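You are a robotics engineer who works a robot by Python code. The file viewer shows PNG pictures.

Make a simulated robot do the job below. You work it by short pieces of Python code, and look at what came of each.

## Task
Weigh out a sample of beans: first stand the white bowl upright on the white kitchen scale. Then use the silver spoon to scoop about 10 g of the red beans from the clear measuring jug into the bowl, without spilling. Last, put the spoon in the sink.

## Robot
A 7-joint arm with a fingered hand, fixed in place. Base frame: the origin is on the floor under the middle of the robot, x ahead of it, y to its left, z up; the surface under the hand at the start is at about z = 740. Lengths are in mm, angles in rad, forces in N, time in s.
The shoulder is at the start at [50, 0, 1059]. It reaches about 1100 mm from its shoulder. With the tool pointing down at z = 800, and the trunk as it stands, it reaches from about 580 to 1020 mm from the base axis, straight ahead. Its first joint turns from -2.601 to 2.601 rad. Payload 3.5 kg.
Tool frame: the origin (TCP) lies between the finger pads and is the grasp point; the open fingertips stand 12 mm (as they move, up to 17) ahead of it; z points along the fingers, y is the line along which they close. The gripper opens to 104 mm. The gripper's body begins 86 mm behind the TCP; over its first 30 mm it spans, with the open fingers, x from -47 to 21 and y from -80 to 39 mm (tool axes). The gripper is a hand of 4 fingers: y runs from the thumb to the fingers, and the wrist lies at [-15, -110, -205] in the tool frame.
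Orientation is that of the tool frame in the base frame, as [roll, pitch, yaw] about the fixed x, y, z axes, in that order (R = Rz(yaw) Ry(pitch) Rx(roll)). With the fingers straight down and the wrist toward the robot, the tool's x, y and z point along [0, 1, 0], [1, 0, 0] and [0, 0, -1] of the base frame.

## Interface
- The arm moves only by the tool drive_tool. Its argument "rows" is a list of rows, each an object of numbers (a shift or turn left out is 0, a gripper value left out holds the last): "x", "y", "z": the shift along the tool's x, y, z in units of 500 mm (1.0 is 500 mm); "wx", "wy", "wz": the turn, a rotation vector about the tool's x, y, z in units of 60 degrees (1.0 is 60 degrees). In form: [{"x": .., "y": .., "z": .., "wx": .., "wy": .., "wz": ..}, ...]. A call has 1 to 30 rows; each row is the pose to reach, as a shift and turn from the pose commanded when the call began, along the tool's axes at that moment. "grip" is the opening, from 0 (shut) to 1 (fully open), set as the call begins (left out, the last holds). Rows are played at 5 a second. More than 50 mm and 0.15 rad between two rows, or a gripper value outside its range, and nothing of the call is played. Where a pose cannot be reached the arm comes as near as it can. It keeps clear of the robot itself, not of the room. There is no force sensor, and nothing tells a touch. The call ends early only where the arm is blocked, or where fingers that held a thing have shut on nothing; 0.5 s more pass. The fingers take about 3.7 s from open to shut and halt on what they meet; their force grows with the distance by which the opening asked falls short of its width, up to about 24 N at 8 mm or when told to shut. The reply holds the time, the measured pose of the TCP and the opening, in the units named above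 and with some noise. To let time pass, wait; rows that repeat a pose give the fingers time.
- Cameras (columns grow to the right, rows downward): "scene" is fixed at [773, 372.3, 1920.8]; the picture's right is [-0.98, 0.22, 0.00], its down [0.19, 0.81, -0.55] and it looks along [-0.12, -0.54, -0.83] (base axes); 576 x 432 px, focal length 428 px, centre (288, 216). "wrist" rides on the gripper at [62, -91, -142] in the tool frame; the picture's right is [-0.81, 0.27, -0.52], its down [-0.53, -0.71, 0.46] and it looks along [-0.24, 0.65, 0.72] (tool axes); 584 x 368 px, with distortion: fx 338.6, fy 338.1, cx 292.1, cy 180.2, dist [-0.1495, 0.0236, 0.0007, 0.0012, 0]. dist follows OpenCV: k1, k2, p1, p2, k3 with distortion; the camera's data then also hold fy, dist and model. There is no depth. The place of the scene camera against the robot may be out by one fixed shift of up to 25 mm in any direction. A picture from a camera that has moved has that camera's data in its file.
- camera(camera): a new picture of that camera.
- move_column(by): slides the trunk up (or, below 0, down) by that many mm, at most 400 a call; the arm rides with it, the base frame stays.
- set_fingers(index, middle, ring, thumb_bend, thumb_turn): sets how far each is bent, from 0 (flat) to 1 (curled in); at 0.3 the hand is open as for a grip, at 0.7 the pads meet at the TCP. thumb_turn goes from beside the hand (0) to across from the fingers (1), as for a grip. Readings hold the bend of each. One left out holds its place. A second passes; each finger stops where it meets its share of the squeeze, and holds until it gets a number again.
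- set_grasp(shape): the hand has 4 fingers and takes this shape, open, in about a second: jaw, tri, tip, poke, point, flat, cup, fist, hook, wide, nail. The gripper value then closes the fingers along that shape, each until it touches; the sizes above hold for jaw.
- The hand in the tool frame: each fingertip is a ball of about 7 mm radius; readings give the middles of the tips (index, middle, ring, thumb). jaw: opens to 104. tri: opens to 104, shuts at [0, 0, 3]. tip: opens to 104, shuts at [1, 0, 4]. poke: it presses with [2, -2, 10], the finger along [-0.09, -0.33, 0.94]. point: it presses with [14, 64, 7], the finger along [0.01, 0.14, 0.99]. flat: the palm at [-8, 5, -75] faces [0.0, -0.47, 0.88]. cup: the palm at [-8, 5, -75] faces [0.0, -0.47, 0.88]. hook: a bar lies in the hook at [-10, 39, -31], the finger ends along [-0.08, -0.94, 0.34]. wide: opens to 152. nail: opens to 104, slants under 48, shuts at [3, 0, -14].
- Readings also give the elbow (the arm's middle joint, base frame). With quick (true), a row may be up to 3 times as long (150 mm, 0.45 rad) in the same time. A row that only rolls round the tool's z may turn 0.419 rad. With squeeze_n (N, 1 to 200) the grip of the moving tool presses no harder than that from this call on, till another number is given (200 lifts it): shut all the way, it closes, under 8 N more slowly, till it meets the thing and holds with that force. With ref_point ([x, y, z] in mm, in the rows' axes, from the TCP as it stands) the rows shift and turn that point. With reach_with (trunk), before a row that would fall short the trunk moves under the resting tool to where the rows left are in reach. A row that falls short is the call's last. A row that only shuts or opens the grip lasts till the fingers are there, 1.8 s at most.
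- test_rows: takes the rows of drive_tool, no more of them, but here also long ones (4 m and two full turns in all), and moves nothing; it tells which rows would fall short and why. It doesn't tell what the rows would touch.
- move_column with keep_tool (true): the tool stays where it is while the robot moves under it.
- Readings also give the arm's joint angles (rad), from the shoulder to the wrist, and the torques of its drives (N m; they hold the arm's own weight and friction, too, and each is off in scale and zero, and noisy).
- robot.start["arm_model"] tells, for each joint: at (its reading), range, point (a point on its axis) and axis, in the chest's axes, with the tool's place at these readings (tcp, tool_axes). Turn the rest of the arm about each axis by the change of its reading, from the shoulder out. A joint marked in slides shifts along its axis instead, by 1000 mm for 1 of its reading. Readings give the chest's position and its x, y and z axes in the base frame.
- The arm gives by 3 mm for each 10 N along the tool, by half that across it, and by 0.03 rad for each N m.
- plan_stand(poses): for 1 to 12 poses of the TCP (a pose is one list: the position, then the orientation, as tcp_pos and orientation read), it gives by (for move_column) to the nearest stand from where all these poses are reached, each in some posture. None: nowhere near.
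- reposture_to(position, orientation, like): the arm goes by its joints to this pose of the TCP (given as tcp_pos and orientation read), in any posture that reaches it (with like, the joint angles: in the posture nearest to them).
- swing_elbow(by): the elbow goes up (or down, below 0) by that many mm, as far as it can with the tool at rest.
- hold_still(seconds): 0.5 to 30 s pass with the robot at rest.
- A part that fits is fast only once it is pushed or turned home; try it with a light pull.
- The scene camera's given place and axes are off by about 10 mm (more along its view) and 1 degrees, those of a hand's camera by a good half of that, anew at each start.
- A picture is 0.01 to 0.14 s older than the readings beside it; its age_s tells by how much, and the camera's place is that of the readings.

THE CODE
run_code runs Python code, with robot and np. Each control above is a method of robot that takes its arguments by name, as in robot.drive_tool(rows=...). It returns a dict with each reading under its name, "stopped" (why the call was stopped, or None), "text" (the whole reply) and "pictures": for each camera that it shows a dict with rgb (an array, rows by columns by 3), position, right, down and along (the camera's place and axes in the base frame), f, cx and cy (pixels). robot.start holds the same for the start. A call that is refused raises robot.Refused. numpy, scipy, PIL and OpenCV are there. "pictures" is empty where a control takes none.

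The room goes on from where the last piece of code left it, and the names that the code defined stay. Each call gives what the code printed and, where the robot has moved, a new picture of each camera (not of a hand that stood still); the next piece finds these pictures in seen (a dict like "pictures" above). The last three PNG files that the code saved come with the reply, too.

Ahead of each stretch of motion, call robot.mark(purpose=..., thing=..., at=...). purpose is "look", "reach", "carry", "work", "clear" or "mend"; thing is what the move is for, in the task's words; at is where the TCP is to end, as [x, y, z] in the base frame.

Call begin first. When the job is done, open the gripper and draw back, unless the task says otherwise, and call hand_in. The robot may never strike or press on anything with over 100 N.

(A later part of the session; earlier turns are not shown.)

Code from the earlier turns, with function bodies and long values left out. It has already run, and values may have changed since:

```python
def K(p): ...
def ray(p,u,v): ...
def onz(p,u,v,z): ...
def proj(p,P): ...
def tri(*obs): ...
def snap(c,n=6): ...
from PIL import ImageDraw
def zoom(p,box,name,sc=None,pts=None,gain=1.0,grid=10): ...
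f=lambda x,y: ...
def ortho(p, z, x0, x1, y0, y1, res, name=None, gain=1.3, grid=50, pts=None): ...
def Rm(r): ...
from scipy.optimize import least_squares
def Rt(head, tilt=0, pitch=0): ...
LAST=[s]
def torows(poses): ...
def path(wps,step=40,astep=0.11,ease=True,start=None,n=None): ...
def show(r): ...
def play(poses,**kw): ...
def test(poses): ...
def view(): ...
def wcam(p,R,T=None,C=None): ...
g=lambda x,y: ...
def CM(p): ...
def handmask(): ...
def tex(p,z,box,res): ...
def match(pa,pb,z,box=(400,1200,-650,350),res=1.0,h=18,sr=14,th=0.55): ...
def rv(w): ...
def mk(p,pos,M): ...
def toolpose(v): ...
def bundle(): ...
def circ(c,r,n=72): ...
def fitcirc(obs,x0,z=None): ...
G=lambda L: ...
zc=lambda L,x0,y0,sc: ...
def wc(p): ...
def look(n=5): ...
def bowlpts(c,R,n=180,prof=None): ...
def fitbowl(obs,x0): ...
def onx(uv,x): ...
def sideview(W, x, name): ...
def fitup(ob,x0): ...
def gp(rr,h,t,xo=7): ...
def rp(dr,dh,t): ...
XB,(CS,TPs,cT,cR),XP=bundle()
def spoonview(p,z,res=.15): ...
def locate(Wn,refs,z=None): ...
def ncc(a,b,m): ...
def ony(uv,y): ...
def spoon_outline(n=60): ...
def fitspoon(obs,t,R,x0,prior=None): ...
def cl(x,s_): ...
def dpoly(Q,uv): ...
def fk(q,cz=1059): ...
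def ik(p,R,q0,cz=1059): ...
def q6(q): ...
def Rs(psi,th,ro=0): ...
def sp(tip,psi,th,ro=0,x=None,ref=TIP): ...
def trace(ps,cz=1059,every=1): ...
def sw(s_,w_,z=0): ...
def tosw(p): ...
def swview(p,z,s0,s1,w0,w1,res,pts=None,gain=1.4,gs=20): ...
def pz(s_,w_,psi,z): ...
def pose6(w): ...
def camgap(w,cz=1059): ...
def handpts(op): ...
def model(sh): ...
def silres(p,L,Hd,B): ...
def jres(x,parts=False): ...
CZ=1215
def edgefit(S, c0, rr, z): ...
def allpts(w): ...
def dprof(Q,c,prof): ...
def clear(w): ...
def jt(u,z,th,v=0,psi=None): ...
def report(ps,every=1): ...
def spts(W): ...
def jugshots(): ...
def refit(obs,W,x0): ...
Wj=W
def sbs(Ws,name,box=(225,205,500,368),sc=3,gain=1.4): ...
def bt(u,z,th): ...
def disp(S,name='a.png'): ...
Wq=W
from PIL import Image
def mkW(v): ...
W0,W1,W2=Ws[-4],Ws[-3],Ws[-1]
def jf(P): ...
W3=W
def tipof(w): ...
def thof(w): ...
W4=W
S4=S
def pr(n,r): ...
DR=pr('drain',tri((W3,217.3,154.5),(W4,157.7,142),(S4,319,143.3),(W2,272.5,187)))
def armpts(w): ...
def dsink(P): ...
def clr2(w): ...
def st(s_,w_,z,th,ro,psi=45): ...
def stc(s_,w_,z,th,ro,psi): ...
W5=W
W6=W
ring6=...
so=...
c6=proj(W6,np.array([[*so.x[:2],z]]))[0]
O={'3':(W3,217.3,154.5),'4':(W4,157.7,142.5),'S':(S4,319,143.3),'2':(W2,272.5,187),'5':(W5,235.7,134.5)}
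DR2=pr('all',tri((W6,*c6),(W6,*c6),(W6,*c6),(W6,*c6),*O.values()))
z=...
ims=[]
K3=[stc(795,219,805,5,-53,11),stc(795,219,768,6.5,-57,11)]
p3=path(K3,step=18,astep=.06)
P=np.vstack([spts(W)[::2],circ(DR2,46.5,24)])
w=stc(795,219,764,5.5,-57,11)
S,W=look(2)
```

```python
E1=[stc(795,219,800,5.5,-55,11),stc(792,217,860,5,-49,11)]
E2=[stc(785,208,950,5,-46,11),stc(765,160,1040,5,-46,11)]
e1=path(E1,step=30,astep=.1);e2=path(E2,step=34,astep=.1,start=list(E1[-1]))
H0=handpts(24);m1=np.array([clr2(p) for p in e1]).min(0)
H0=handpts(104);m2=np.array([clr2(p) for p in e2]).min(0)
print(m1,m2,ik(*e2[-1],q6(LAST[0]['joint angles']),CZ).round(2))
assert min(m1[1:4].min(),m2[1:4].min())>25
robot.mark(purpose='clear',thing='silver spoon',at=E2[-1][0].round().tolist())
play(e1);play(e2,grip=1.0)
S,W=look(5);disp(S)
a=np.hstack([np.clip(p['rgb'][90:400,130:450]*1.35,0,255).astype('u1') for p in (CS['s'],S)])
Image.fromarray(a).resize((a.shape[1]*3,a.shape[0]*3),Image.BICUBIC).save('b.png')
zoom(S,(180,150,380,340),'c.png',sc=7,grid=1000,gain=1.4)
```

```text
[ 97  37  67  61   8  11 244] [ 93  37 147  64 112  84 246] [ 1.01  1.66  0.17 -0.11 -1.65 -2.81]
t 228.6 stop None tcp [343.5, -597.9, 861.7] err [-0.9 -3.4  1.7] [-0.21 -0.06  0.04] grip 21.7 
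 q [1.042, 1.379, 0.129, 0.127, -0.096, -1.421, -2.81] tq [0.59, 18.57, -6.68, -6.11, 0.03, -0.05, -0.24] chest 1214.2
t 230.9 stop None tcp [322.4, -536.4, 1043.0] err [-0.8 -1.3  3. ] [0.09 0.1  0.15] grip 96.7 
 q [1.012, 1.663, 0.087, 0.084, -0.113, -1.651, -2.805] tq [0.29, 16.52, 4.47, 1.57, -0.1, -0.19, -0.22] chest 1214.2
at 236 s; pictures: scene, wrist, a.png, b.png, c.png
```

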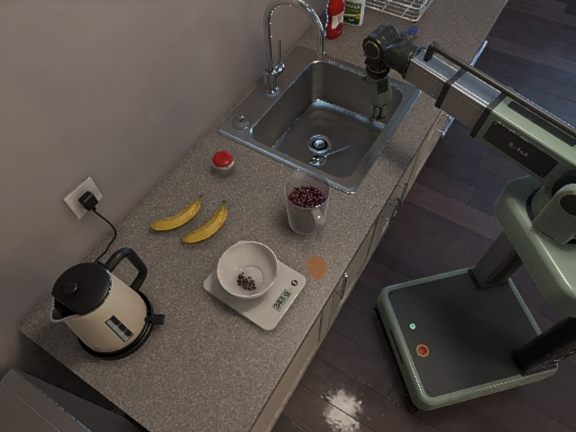

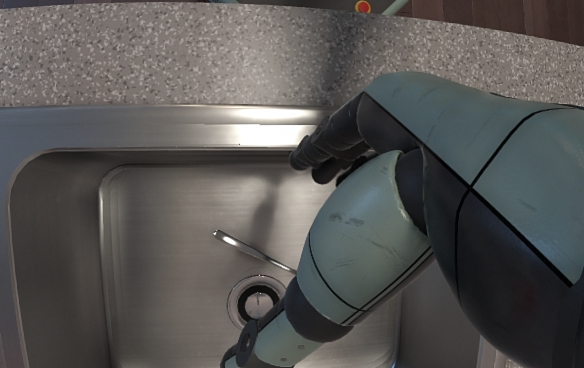

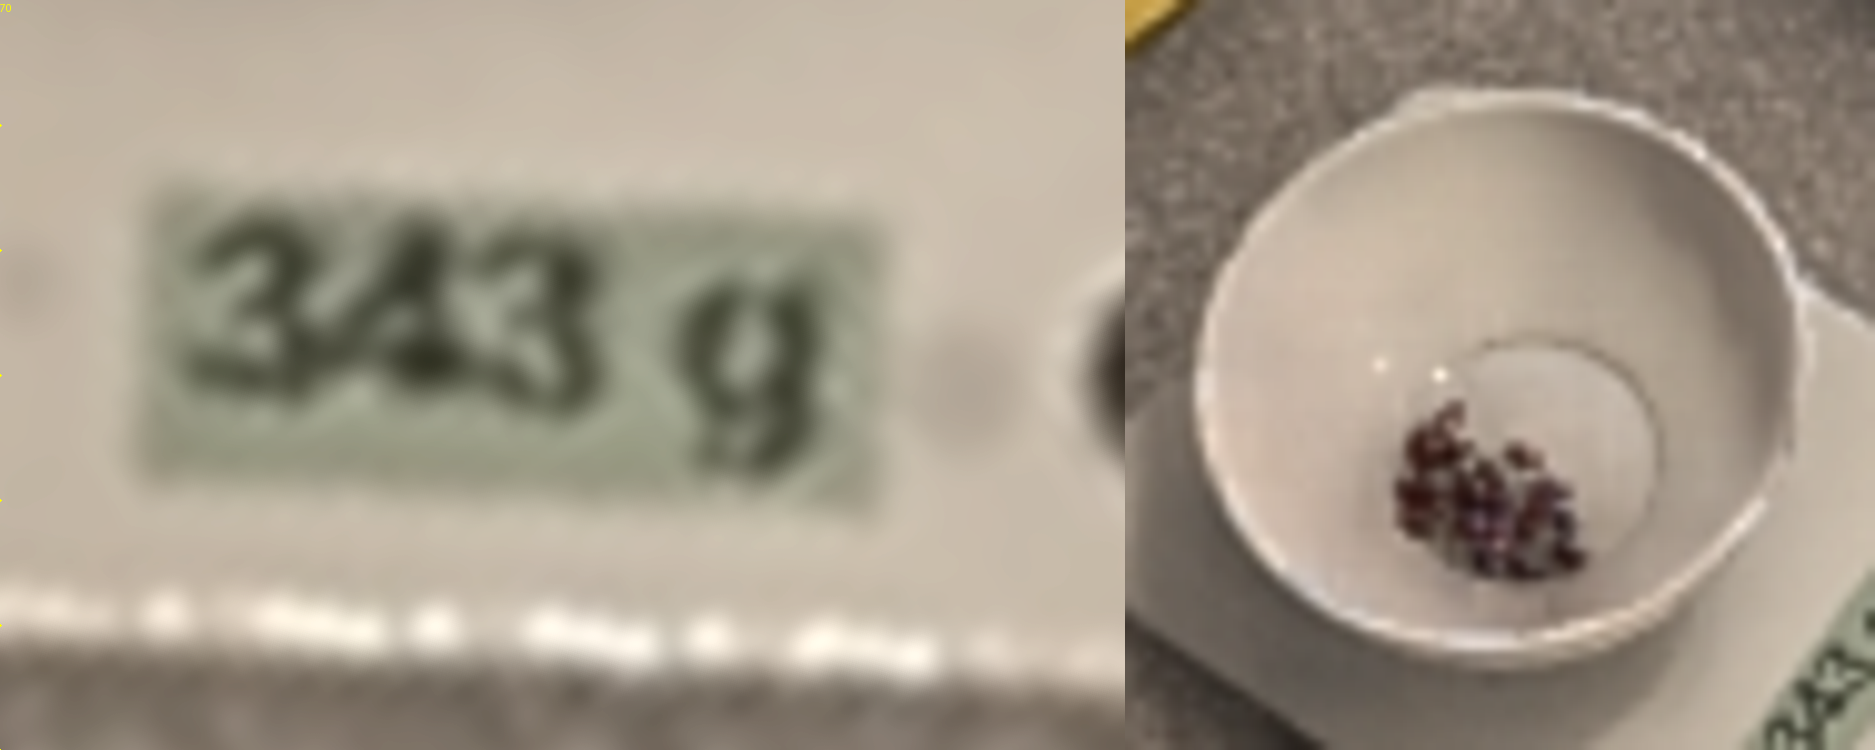

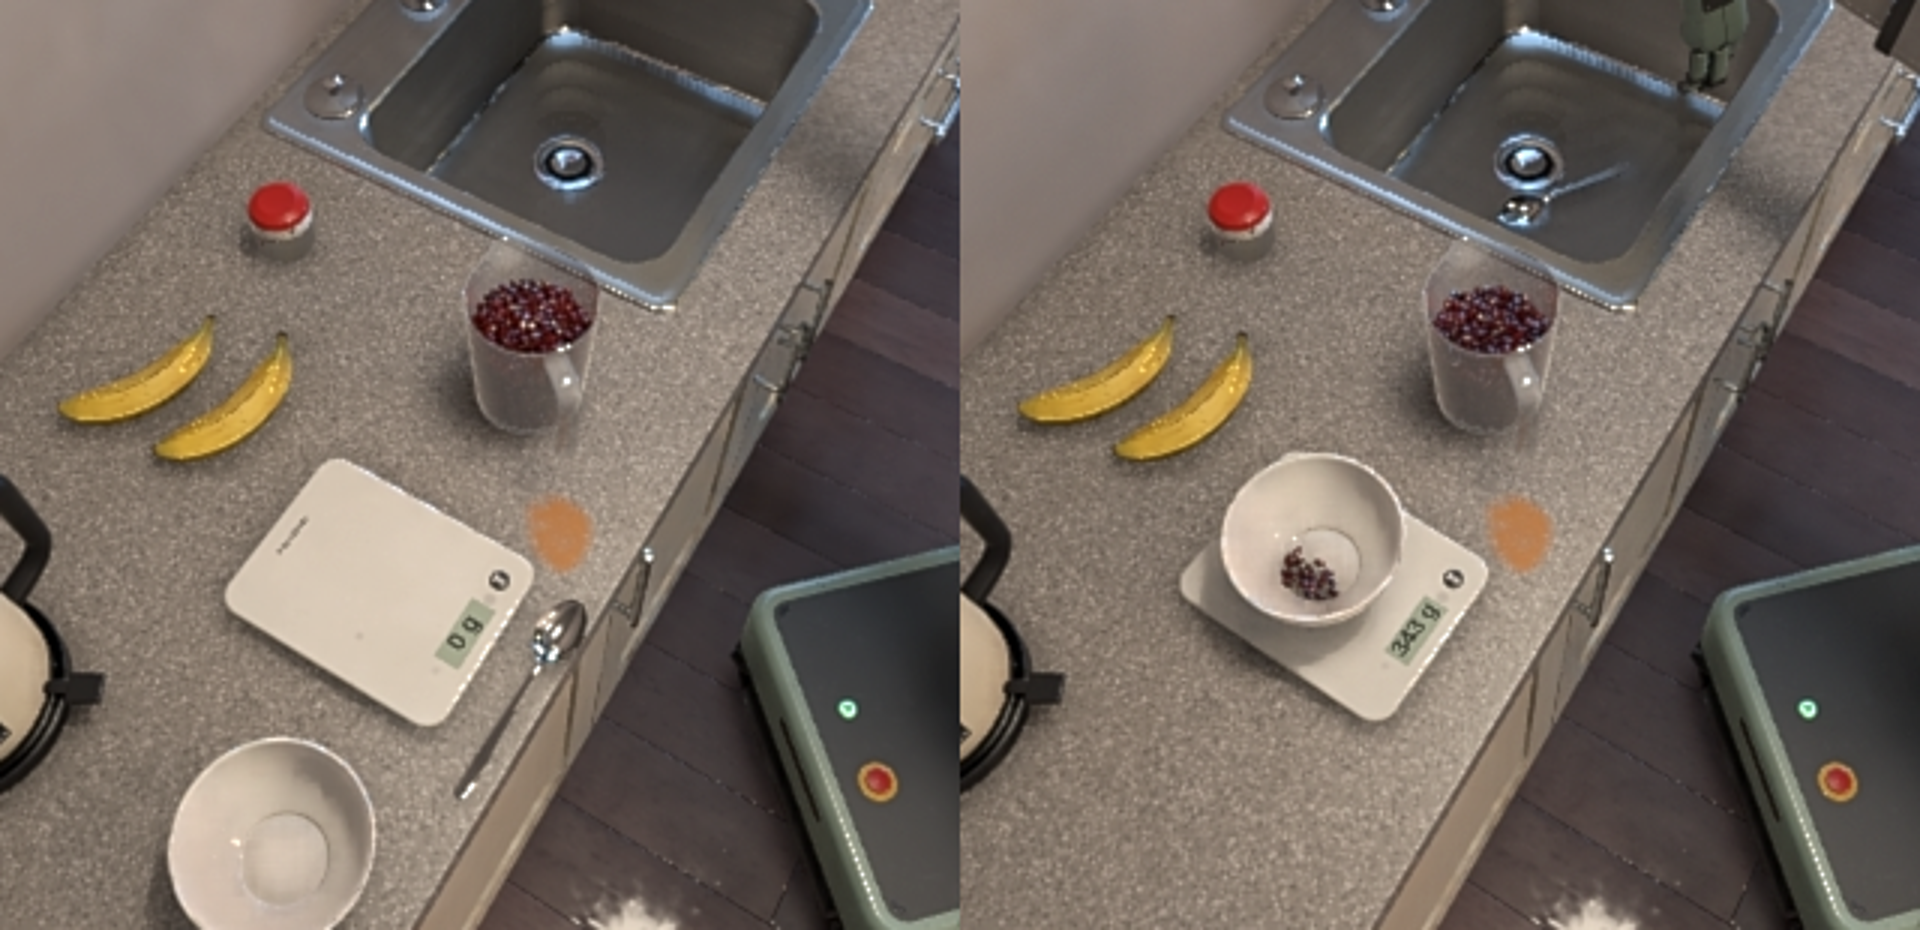

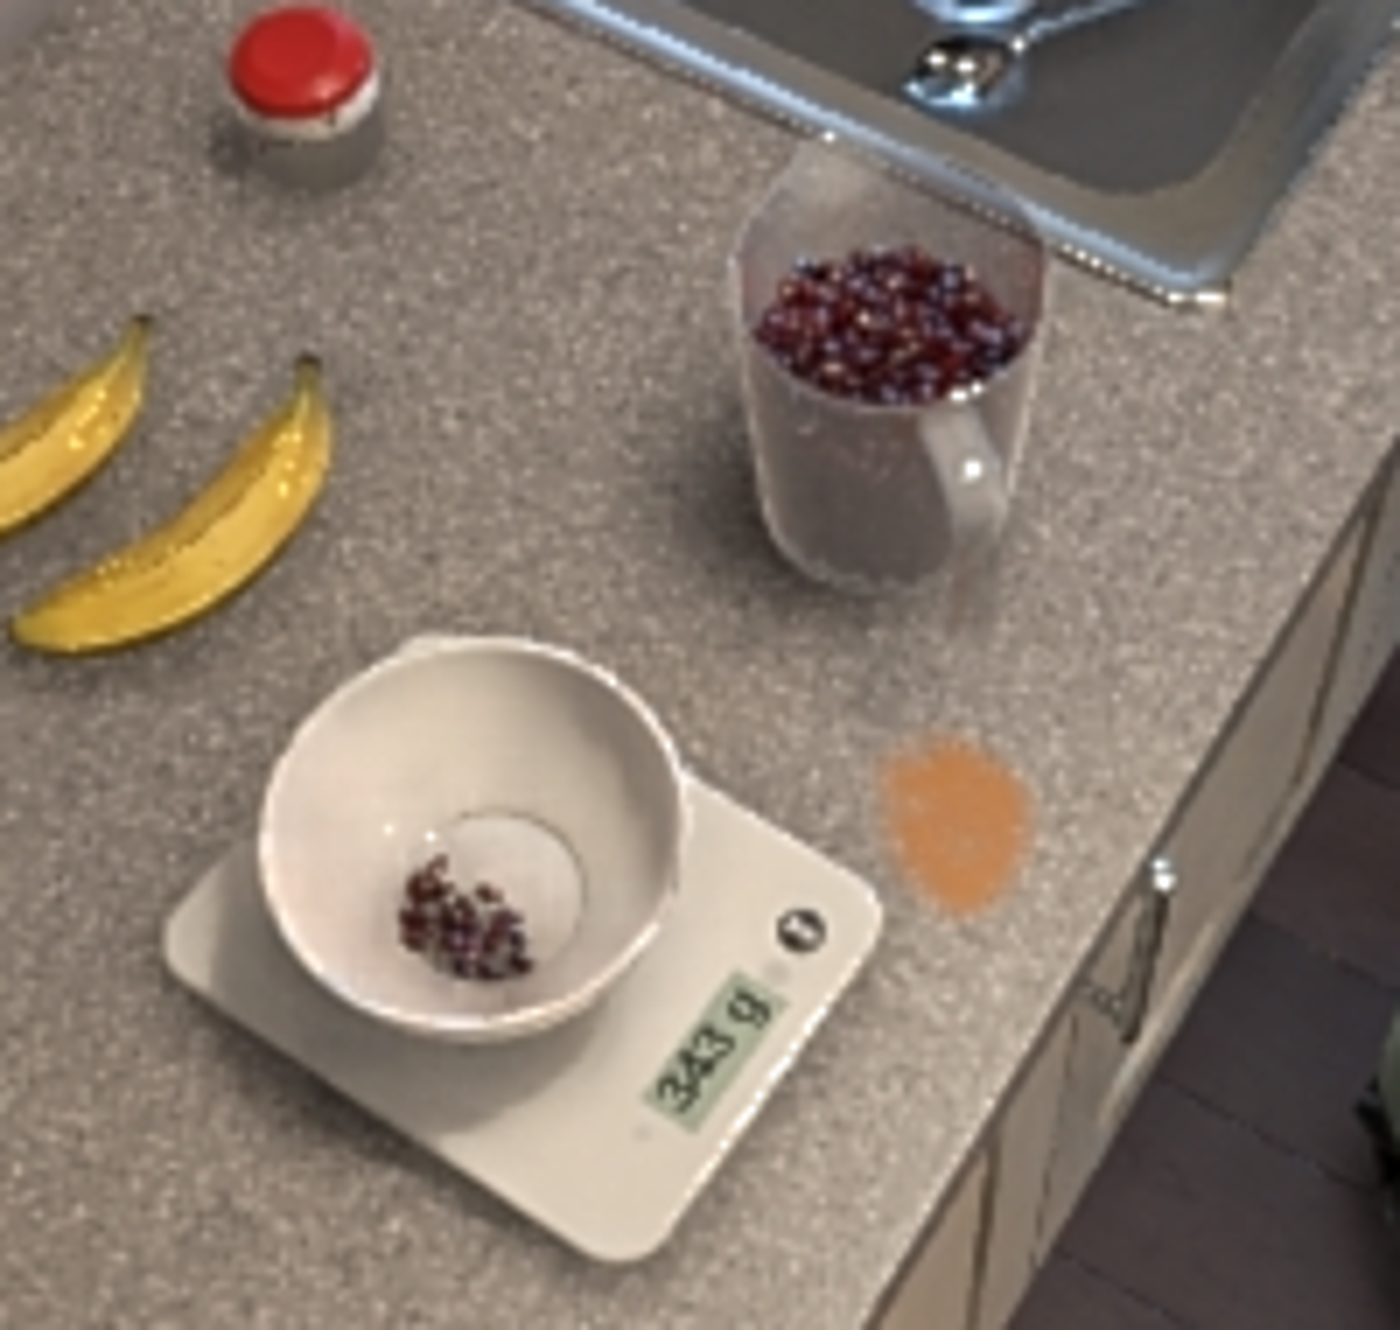

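Request:
hand_in()

```text
Handed in.
```

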